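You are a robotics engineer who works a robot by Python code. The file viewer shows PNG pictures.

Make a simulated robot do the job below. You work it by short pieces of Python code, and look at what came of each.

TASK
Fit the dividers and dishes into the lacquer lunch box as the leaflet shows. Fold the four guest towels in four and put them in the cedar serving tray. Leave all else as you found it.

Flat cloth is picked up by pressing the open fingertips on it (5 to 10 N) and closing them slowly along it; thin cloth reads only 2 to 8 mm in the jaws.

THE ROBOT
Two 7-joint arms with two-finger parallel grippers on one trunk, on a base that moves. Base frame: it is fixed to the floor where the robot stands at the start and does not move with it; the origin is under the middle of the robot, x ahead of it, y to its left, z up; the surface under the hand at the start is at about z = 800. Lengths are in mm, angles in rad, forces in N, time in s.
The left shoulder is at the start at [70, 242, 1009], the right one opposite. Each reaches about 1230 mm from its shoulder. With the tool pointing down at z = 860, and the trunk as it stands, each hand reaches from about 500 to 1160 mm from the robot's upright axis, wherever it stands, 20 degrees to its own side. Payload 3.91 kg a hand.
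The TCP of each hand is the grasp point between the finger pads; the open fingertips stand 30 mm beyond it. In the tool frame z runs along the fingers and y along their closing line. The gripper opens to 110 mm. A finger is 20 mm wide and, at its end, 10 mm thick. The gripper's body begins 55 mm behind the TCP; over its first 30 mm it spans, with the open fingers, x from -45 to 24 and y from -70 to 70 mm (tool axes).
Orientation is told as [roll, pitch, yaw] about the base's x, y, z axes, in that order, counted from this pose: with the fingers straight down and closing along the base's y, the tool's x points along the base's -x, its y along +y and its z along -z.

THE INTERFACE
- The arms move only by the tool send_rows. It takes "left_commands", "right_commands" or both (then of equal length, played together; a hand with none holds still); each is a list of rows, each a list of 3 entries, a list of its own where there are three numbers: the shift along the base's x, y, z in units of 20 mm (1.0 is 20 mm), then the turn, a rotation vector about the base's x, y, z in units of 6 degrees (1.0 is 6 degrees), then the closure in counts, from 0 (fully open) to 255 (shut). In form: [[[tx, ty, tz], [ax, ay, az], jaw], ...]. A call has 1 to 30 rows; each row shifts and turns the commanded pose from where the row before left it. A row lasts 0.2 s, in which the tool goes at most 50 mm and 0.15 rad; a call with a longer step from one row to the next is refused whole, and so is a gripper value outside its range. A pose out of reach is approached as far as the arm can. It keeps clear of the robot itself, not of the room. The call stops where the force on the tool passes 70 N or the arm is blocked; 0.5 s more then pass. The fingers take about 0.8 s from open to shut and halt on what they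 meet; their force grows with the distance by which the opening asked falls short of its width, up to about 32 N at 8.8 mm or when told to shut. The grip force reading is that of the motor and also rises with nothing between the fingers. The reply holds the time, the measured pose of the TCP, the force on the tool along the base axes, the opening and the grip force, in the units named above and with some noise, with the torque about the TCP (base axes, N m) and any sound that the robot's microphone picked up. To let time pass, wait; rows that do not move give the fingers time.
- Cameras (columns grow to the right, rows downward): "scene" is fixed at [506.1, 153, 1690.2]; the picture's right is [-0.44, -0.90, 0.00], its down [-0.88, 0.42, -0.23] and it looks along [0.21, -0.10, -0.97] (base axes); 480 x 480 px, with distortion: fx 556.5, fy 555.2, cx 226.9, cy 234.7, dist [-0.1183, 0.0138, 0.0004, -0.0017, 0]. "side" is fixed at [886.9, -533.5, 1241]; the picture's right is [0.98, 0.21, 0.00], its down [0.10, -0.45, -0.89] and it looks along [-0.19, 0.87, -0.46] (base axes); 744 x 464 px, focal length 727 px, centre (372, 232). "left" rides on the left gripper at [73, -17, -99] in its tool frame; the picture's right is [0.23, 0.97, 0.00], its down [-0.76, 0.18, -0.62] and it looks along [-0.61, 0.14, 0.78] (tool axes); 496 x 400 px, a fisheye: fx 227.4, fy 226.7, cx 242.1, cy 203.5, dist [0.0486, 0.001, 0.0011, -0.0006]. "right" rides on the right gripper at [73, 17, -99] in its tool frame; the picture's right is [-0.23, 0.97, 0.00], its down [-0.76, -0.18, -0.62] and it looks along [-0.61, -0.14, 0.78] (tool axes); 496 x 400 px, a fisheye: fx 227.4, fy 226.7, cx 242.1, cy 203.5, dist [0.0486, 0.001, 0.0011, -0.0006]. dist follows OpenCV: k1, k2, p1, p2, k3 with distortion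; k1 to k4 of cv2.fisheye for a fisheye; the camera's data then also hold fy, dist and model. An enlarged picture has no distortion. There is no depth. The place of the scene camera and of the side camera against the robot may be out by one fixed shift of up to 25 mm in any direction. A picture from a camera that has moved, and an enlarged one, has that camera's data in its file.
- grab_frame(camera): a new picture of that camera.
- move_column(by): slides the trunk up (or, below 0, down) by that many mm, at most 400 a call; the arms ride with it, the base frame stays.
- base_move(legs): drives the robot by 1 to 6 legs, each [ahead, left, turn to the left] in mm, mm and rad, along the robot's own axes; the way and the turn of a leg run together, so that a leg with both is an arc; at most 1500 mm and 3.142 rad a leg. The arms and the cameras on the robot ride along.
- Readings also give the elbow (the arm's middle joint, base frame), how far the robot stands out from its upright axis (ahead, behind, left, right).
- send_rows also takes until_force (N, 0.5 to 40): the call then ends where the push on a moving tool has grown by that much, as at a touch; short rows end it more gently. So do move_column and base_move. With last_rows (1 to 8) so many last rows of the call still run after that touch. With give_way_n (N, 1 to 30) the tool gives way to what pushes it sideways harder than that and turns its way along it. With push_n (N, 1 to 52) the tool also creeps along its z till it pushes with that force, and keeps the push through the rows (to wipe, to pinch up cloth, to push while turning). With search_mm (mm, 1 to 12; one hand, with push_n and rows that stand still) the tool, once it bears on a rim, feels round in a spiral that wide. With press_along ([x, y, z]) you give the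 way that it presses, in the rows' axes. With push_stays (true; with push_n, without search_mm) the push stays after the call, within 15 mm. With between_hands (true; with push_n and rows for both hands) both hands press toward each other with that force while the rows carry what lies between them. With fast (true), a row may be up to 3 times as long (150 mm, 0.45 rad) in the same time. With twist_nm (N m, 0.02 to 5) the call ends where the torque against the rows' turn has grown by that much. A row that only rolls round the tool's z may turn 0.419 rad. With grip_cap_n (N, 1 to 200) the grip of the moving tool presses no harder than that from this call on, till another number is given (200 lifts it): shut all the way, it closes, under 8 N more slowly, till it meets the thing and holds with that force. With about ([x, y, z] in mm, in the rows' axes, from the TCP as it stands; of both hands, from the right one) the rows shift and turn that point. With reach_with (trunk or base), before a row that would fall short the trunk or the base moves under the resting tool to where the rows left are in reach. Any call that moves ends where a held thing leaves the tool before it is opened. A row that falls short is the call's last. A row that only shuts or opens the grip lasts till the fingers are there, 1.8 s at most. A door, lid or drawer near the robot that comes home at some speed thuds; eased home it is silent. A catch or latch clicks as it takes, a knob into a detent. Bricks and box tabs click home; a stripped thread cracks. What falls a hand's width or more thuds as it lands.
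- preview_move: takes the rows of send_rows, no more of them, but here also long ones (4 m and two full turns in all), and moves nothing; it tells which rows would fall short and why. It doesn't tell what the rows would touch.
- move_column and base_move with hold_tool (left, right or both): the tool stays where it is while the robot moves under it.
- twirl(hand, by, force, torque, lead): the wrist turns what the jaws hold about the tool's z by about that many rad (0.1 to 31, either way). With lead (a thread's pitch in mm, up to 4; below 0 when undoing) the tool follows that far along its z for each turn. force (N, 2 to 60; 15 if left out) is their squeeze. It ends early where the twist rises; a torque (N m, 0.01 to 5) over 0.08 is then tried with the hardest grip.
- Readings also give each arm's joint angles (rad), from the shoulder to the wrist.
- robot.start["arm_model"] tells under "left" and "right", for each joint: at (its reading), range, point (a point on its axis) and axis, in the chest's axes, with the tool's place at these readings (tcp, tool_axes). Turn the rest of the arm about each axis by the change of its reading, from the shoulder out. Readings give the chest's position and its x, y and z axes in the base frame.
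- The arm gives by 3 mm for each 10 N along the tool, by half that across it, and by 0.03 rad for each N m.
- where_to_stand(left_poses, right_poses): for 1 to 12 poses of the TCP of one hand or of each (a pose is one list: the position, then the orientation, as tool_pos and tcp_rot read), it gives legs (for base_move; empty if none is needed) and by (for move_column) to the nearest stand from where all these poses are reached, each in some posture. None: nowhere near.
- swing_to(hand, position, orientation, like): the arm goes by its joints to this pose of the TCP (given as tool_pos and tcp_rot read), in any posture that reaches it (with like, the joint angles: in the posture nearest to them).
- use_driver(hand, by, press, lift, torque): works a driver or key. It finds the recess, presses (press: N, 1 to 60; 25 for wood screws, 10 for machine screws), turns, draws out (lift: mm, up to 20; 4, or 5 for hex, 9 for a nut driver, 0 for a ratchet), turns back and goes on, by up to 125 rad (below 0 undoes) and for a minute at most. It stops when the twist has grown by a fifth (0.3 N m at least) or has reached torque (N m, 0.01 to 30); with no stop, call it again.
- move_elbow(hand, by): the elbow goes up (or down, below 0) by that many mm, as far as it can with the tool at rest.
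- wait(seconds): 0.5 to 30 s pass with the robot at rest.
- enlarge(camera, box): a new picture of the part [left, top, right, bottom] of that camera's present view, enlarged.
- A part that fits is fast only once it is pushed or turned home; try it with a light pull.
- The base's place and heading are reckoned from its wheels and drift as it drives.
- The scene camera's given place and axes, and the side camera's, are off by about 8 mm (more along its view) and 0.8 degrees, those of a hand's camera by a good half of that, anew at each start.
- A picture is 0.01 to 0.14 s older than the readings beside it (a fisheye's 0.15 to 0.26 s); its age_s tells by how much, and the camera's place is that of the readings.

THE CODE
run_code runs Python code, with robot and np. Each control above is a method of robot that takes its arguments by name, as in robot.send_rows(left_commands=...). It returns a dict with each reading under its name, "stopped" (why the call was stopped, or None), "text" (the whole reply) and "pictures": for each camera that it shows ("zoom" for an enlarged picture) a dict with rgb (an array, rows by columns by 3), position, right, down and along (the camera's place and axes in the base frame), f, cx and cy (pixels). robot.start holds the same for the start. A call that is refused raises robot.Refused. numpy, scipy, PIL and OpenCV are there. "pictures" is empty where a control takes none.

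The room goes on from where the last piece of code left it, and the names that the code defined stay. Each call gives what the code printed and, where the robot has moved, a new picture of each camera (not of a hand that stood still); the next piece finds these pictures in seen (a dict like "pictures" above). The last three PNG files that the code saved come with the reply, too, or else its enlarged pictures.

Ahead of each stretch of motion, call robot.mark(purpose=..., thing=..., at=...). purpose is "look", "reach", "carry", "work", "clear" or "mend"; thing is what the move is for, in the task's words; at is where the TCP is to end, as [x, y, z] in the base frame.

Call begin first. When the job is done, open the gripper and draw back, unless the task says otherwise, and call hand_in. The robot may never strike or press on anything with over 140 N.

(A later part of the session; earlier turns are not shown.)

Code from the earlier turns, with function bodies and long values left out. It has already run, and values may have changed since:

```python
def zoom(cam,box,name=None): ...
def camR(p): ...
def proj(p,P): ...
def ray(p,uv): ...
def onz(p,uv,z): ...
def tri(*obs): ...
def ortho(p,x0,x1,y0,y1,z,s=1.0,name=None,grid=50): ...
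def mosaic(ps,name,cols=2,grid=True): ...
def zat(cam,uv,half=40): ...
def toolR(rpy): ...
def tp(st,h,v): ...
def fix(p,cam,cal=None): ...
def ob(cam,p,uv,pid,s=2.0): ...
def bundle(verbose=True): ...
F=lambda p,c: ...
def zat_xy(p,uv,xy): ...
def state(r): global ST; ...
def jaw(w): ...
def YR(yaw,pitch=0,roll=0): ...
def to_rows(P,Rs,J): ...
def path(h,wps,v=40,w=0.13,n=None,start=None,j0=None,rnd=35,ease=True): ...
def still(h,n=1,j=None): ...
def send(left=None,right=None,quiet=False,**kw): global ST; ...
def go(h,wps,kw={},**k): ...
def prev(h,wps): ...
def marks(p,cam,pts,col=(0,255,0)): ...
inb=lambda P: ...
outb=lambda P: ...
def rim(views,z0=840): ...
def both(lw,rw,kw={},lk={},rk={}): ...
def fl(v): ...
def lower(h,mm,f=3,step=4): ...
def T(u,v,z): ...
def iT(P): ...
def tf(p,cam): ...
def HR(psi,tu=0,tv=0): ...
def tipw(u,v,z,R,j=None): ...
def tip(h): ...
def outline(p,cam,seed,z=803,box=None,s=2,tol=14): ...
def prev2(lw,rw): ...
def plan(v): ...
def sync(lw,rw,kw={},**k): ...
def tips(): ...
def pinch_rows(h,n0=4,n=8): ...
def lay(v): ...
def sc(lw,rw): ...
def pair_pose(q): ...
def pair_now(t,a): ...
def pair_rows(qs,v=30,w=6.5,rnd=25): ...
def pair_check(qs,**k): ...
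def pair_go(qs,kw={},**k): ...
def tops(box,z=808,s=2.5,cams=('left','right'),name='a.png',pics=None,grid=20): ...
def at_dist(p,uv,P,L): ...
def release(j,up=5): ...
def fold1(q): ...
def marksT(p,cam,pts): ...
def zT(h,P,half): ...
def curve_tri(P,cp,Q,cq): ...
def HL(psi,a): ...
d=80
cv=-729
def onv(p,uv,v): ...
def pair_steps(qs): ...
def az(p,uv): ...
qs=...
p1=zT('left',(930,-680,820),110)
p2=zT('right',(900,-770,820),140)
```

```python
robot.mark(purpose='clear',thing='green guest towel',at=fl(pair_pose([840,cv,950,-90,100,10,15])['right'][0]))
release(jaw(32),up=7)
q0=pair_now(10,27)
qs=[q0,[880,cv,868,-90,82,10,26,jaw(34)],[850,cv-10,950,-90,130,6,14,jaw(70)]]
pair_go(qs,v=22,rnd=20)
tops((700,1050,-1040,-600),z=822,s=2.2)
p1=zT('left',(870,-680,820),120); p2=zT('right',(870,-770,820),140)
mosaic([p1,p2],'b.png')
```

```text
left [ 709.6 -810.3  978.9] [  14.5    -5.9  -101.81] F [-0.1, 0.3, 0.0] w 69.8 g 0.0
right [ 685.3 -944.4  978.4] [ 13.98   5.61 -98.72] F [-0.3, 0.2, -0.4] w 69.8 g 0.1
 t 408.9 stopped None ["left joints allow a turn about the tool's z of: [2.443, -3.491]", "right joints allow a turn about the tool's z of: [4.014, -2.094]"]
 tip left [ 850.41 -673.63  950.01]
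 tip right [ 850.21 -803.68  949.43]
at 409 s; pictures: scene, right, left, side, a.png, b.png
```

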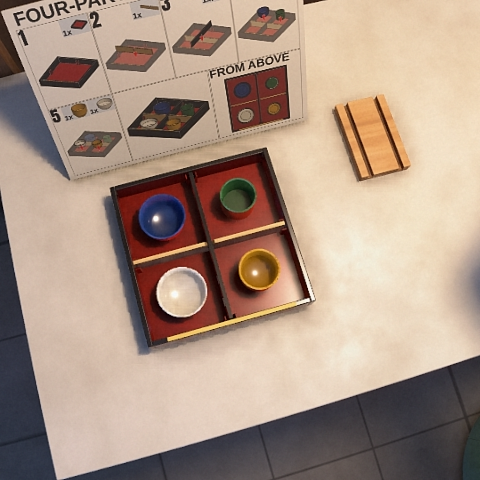

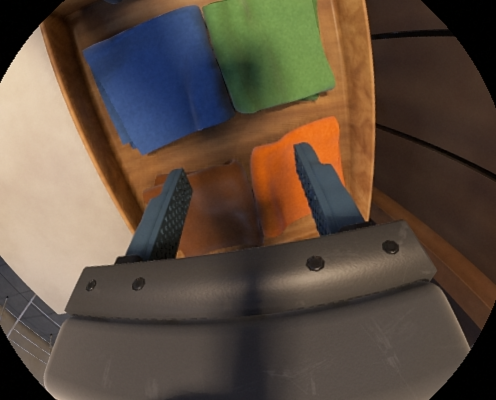

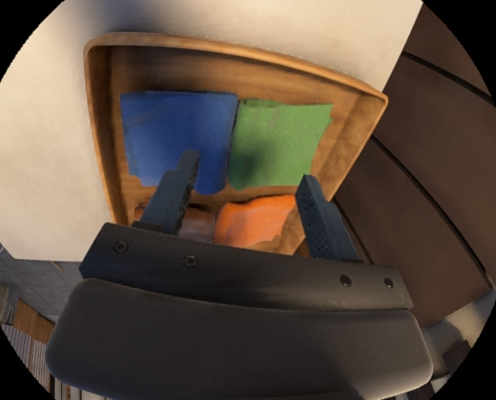

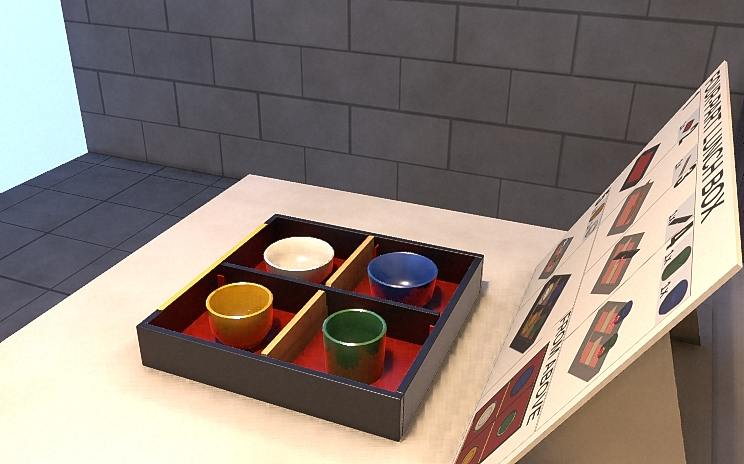

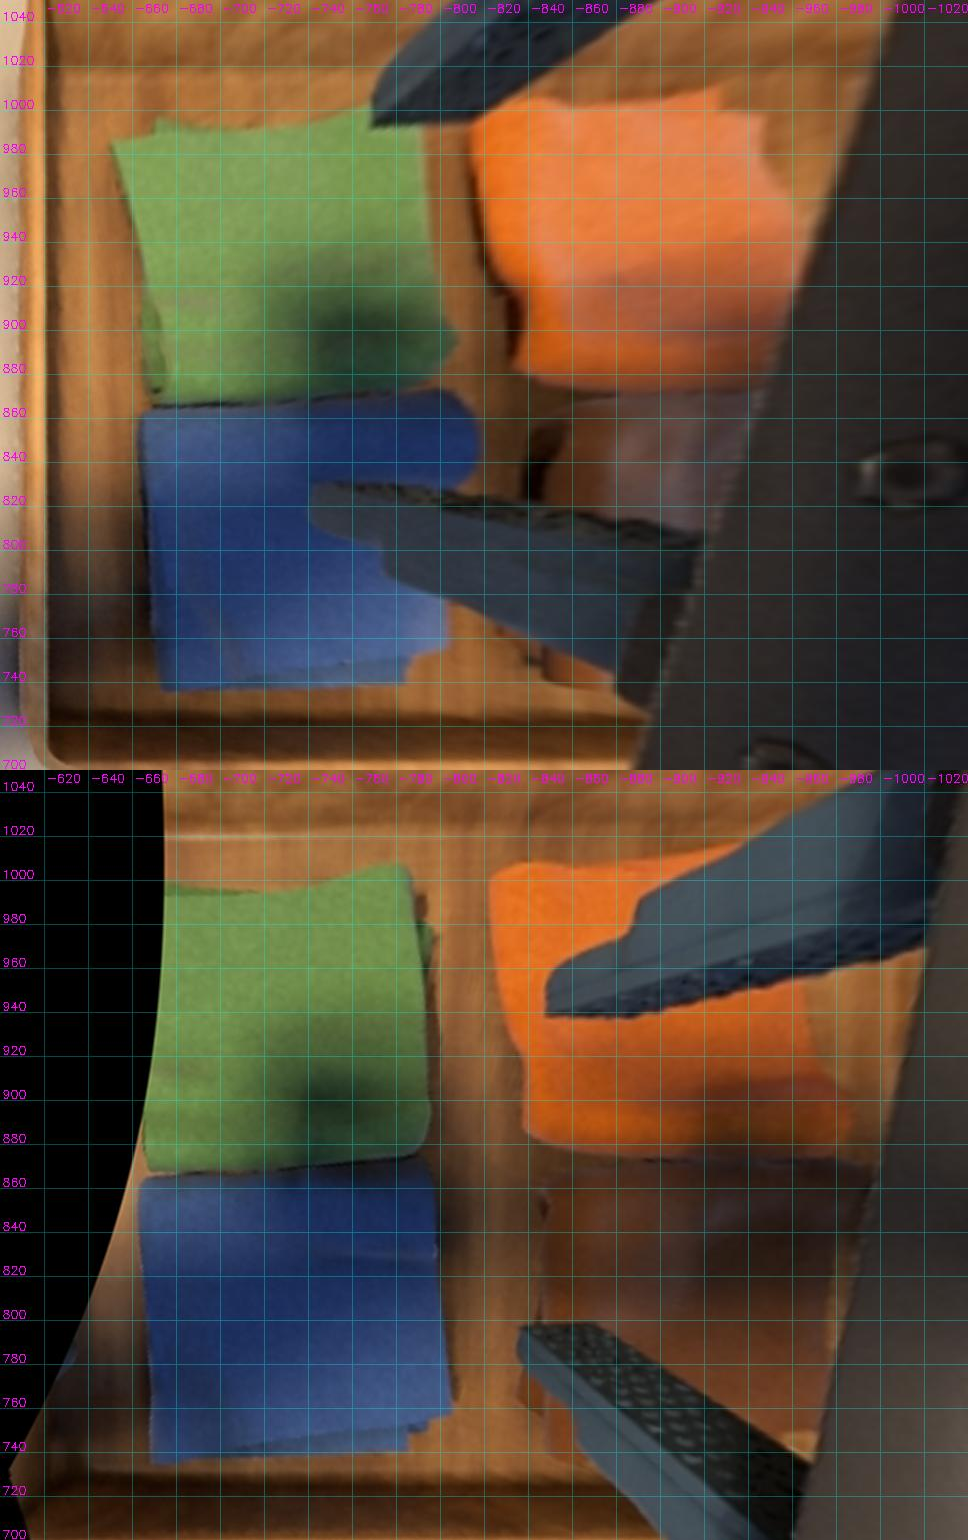

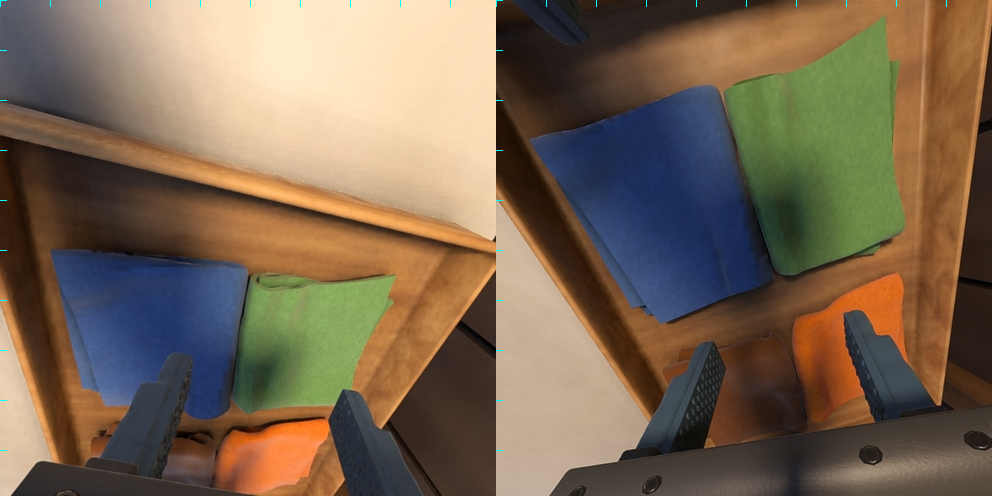

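```python
ps=[zT('left',(935,-690,820),58),zT('right',(960,-780,820),55),zT('left',(790,-700,820),62),zT('right',(770,-790,820),55)]
mosaic(ps,'a.png')
```

```text
at 409 s; pictures: a.png
```

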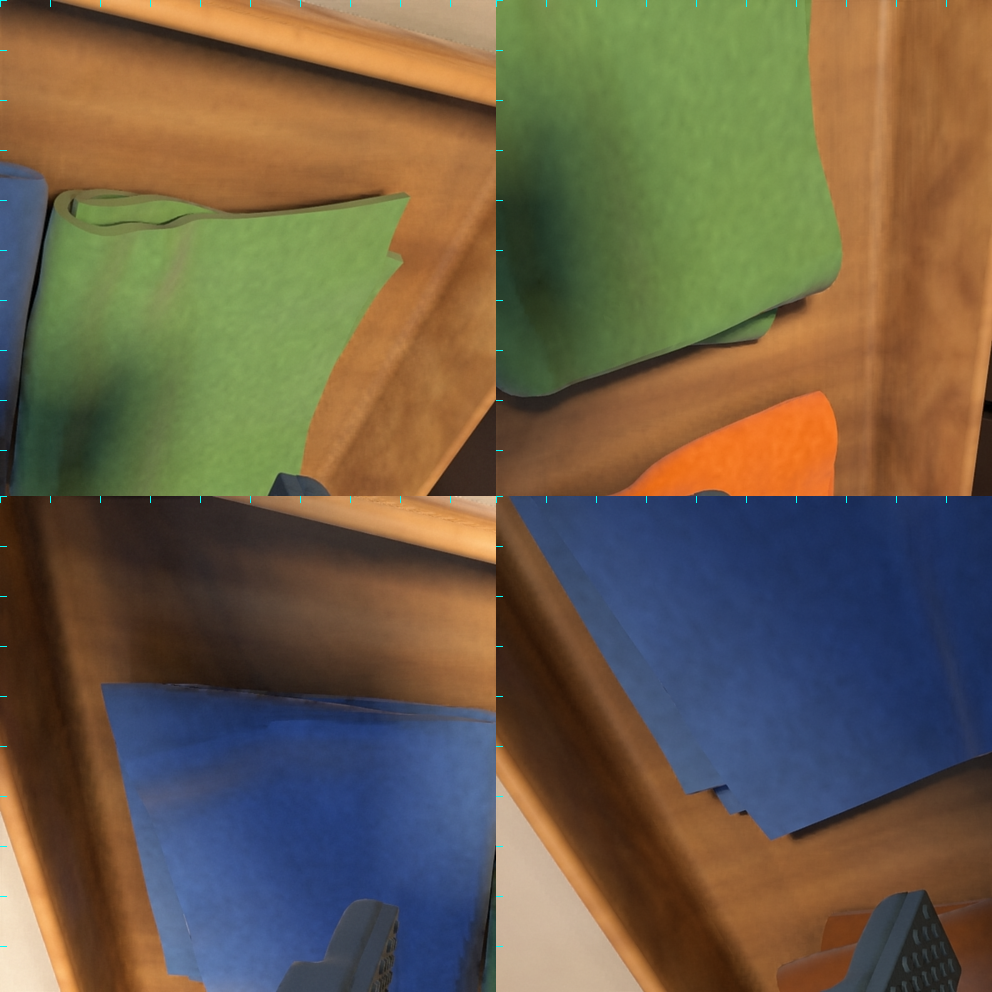

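```python
qs=[pair_now(6,14),[640,-735,1020,-90,240,3,20,0]]
print(pair_check(qs,v=35))
robot.mark(purpose='clear',thing='guest towels in the cedar serving tray',at=fl(pair_pose(qs[-1])['right'][0]))
pair_go(qs,v=35)
tops((690,1070,-1060,-590),z=822,s=2.0)
p1=zT('left',(880,-820,820),75); p2=zT('right',(880,-820,820),95)
mosaic([p1,p2],'b.png')
```

```text
(8, 'every row is in reach')
left [ 510.2 -716.2 1047.9] [  19.88   -2.92 -101.3 ] F [0.0, 0.4, 0.1] w 109.8 g 0.1
right [ 466.2 -955.7 1048.7] [ 20.11   2.98 -99.12] F [0.1, 0.4, -0.1] w 110.2 g 0.0
 t 411.0 stopped None ["left joints allow a turn about the tool's z of: [2.793, -3.142]", "right joints allow a turn about the tool's z of: [3.665, -2.443]"]
 tip left [ 640.15 -615.11 1019.72]
 tip right [ 639.77 -855.33 1020.57]
at 411 s; pictures: scene, right, left, side, a.png, b.png
```

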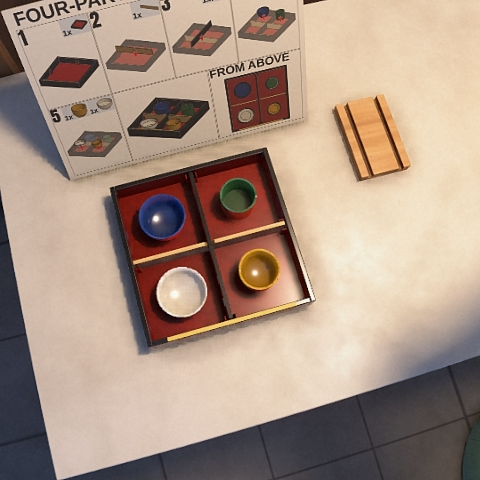

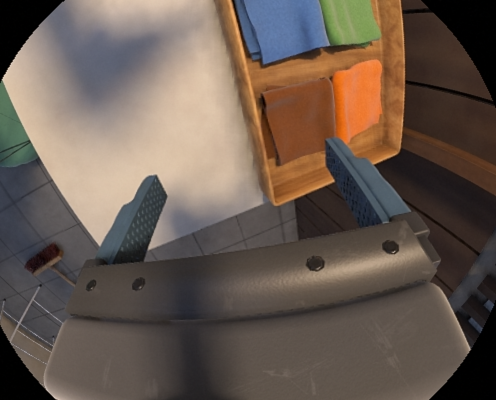

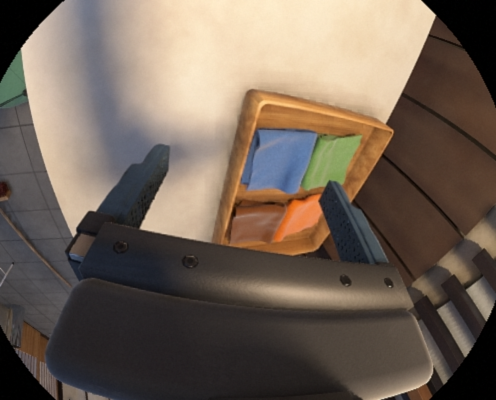

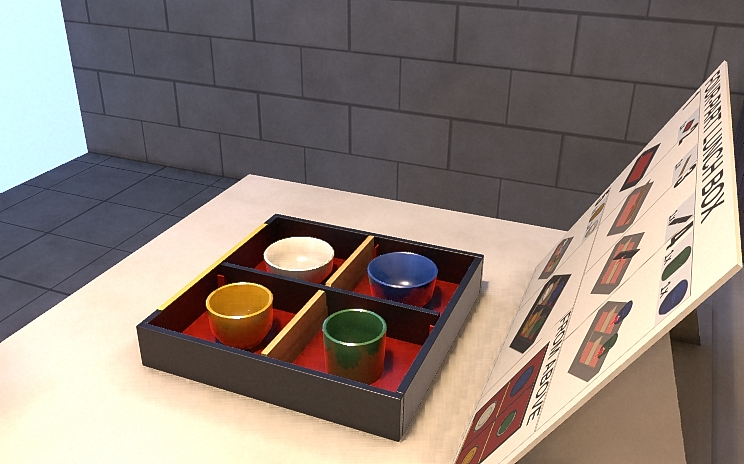

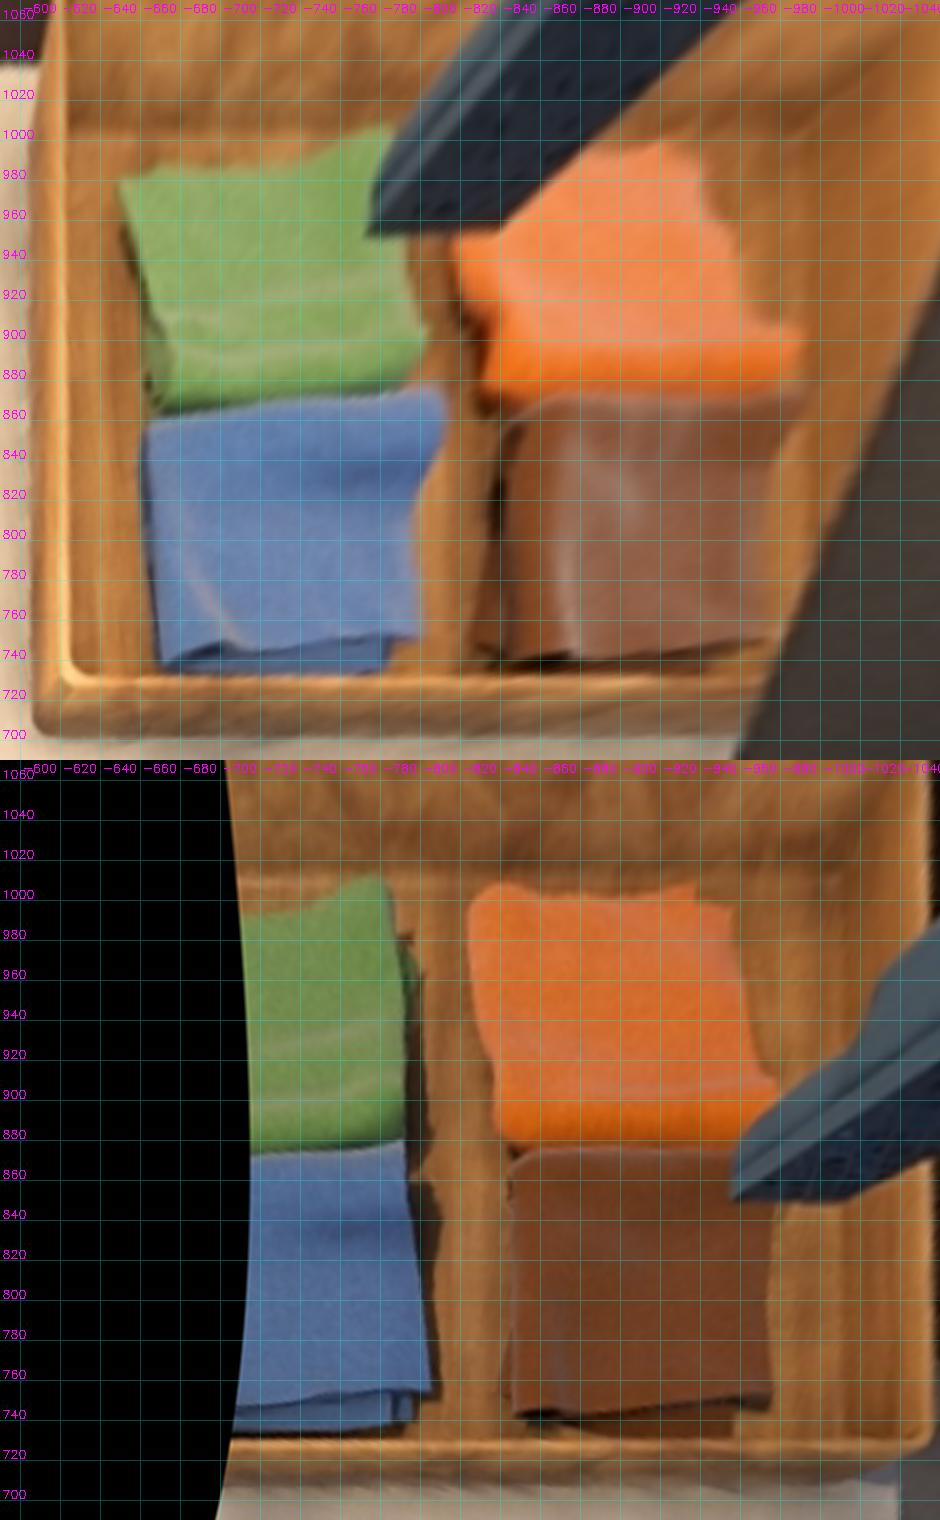

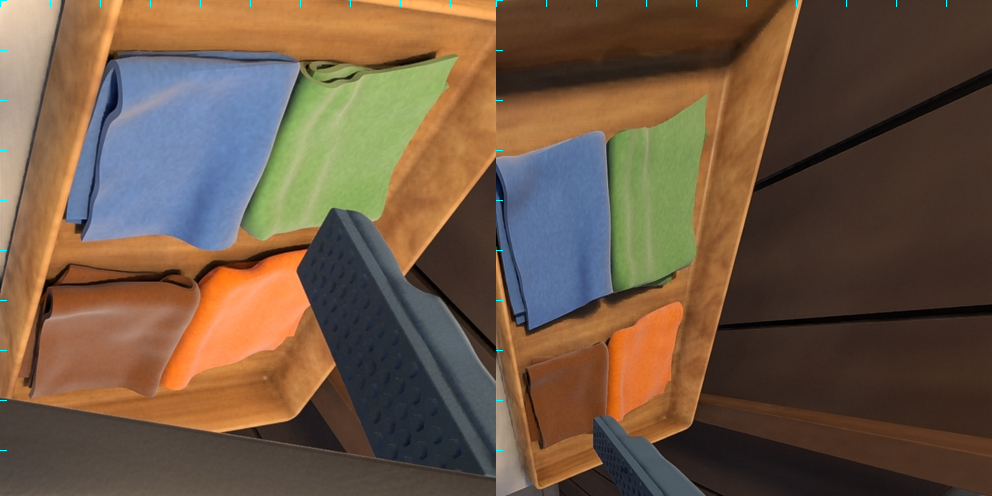

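Request:
hand_in()

```text
Handed in.
```

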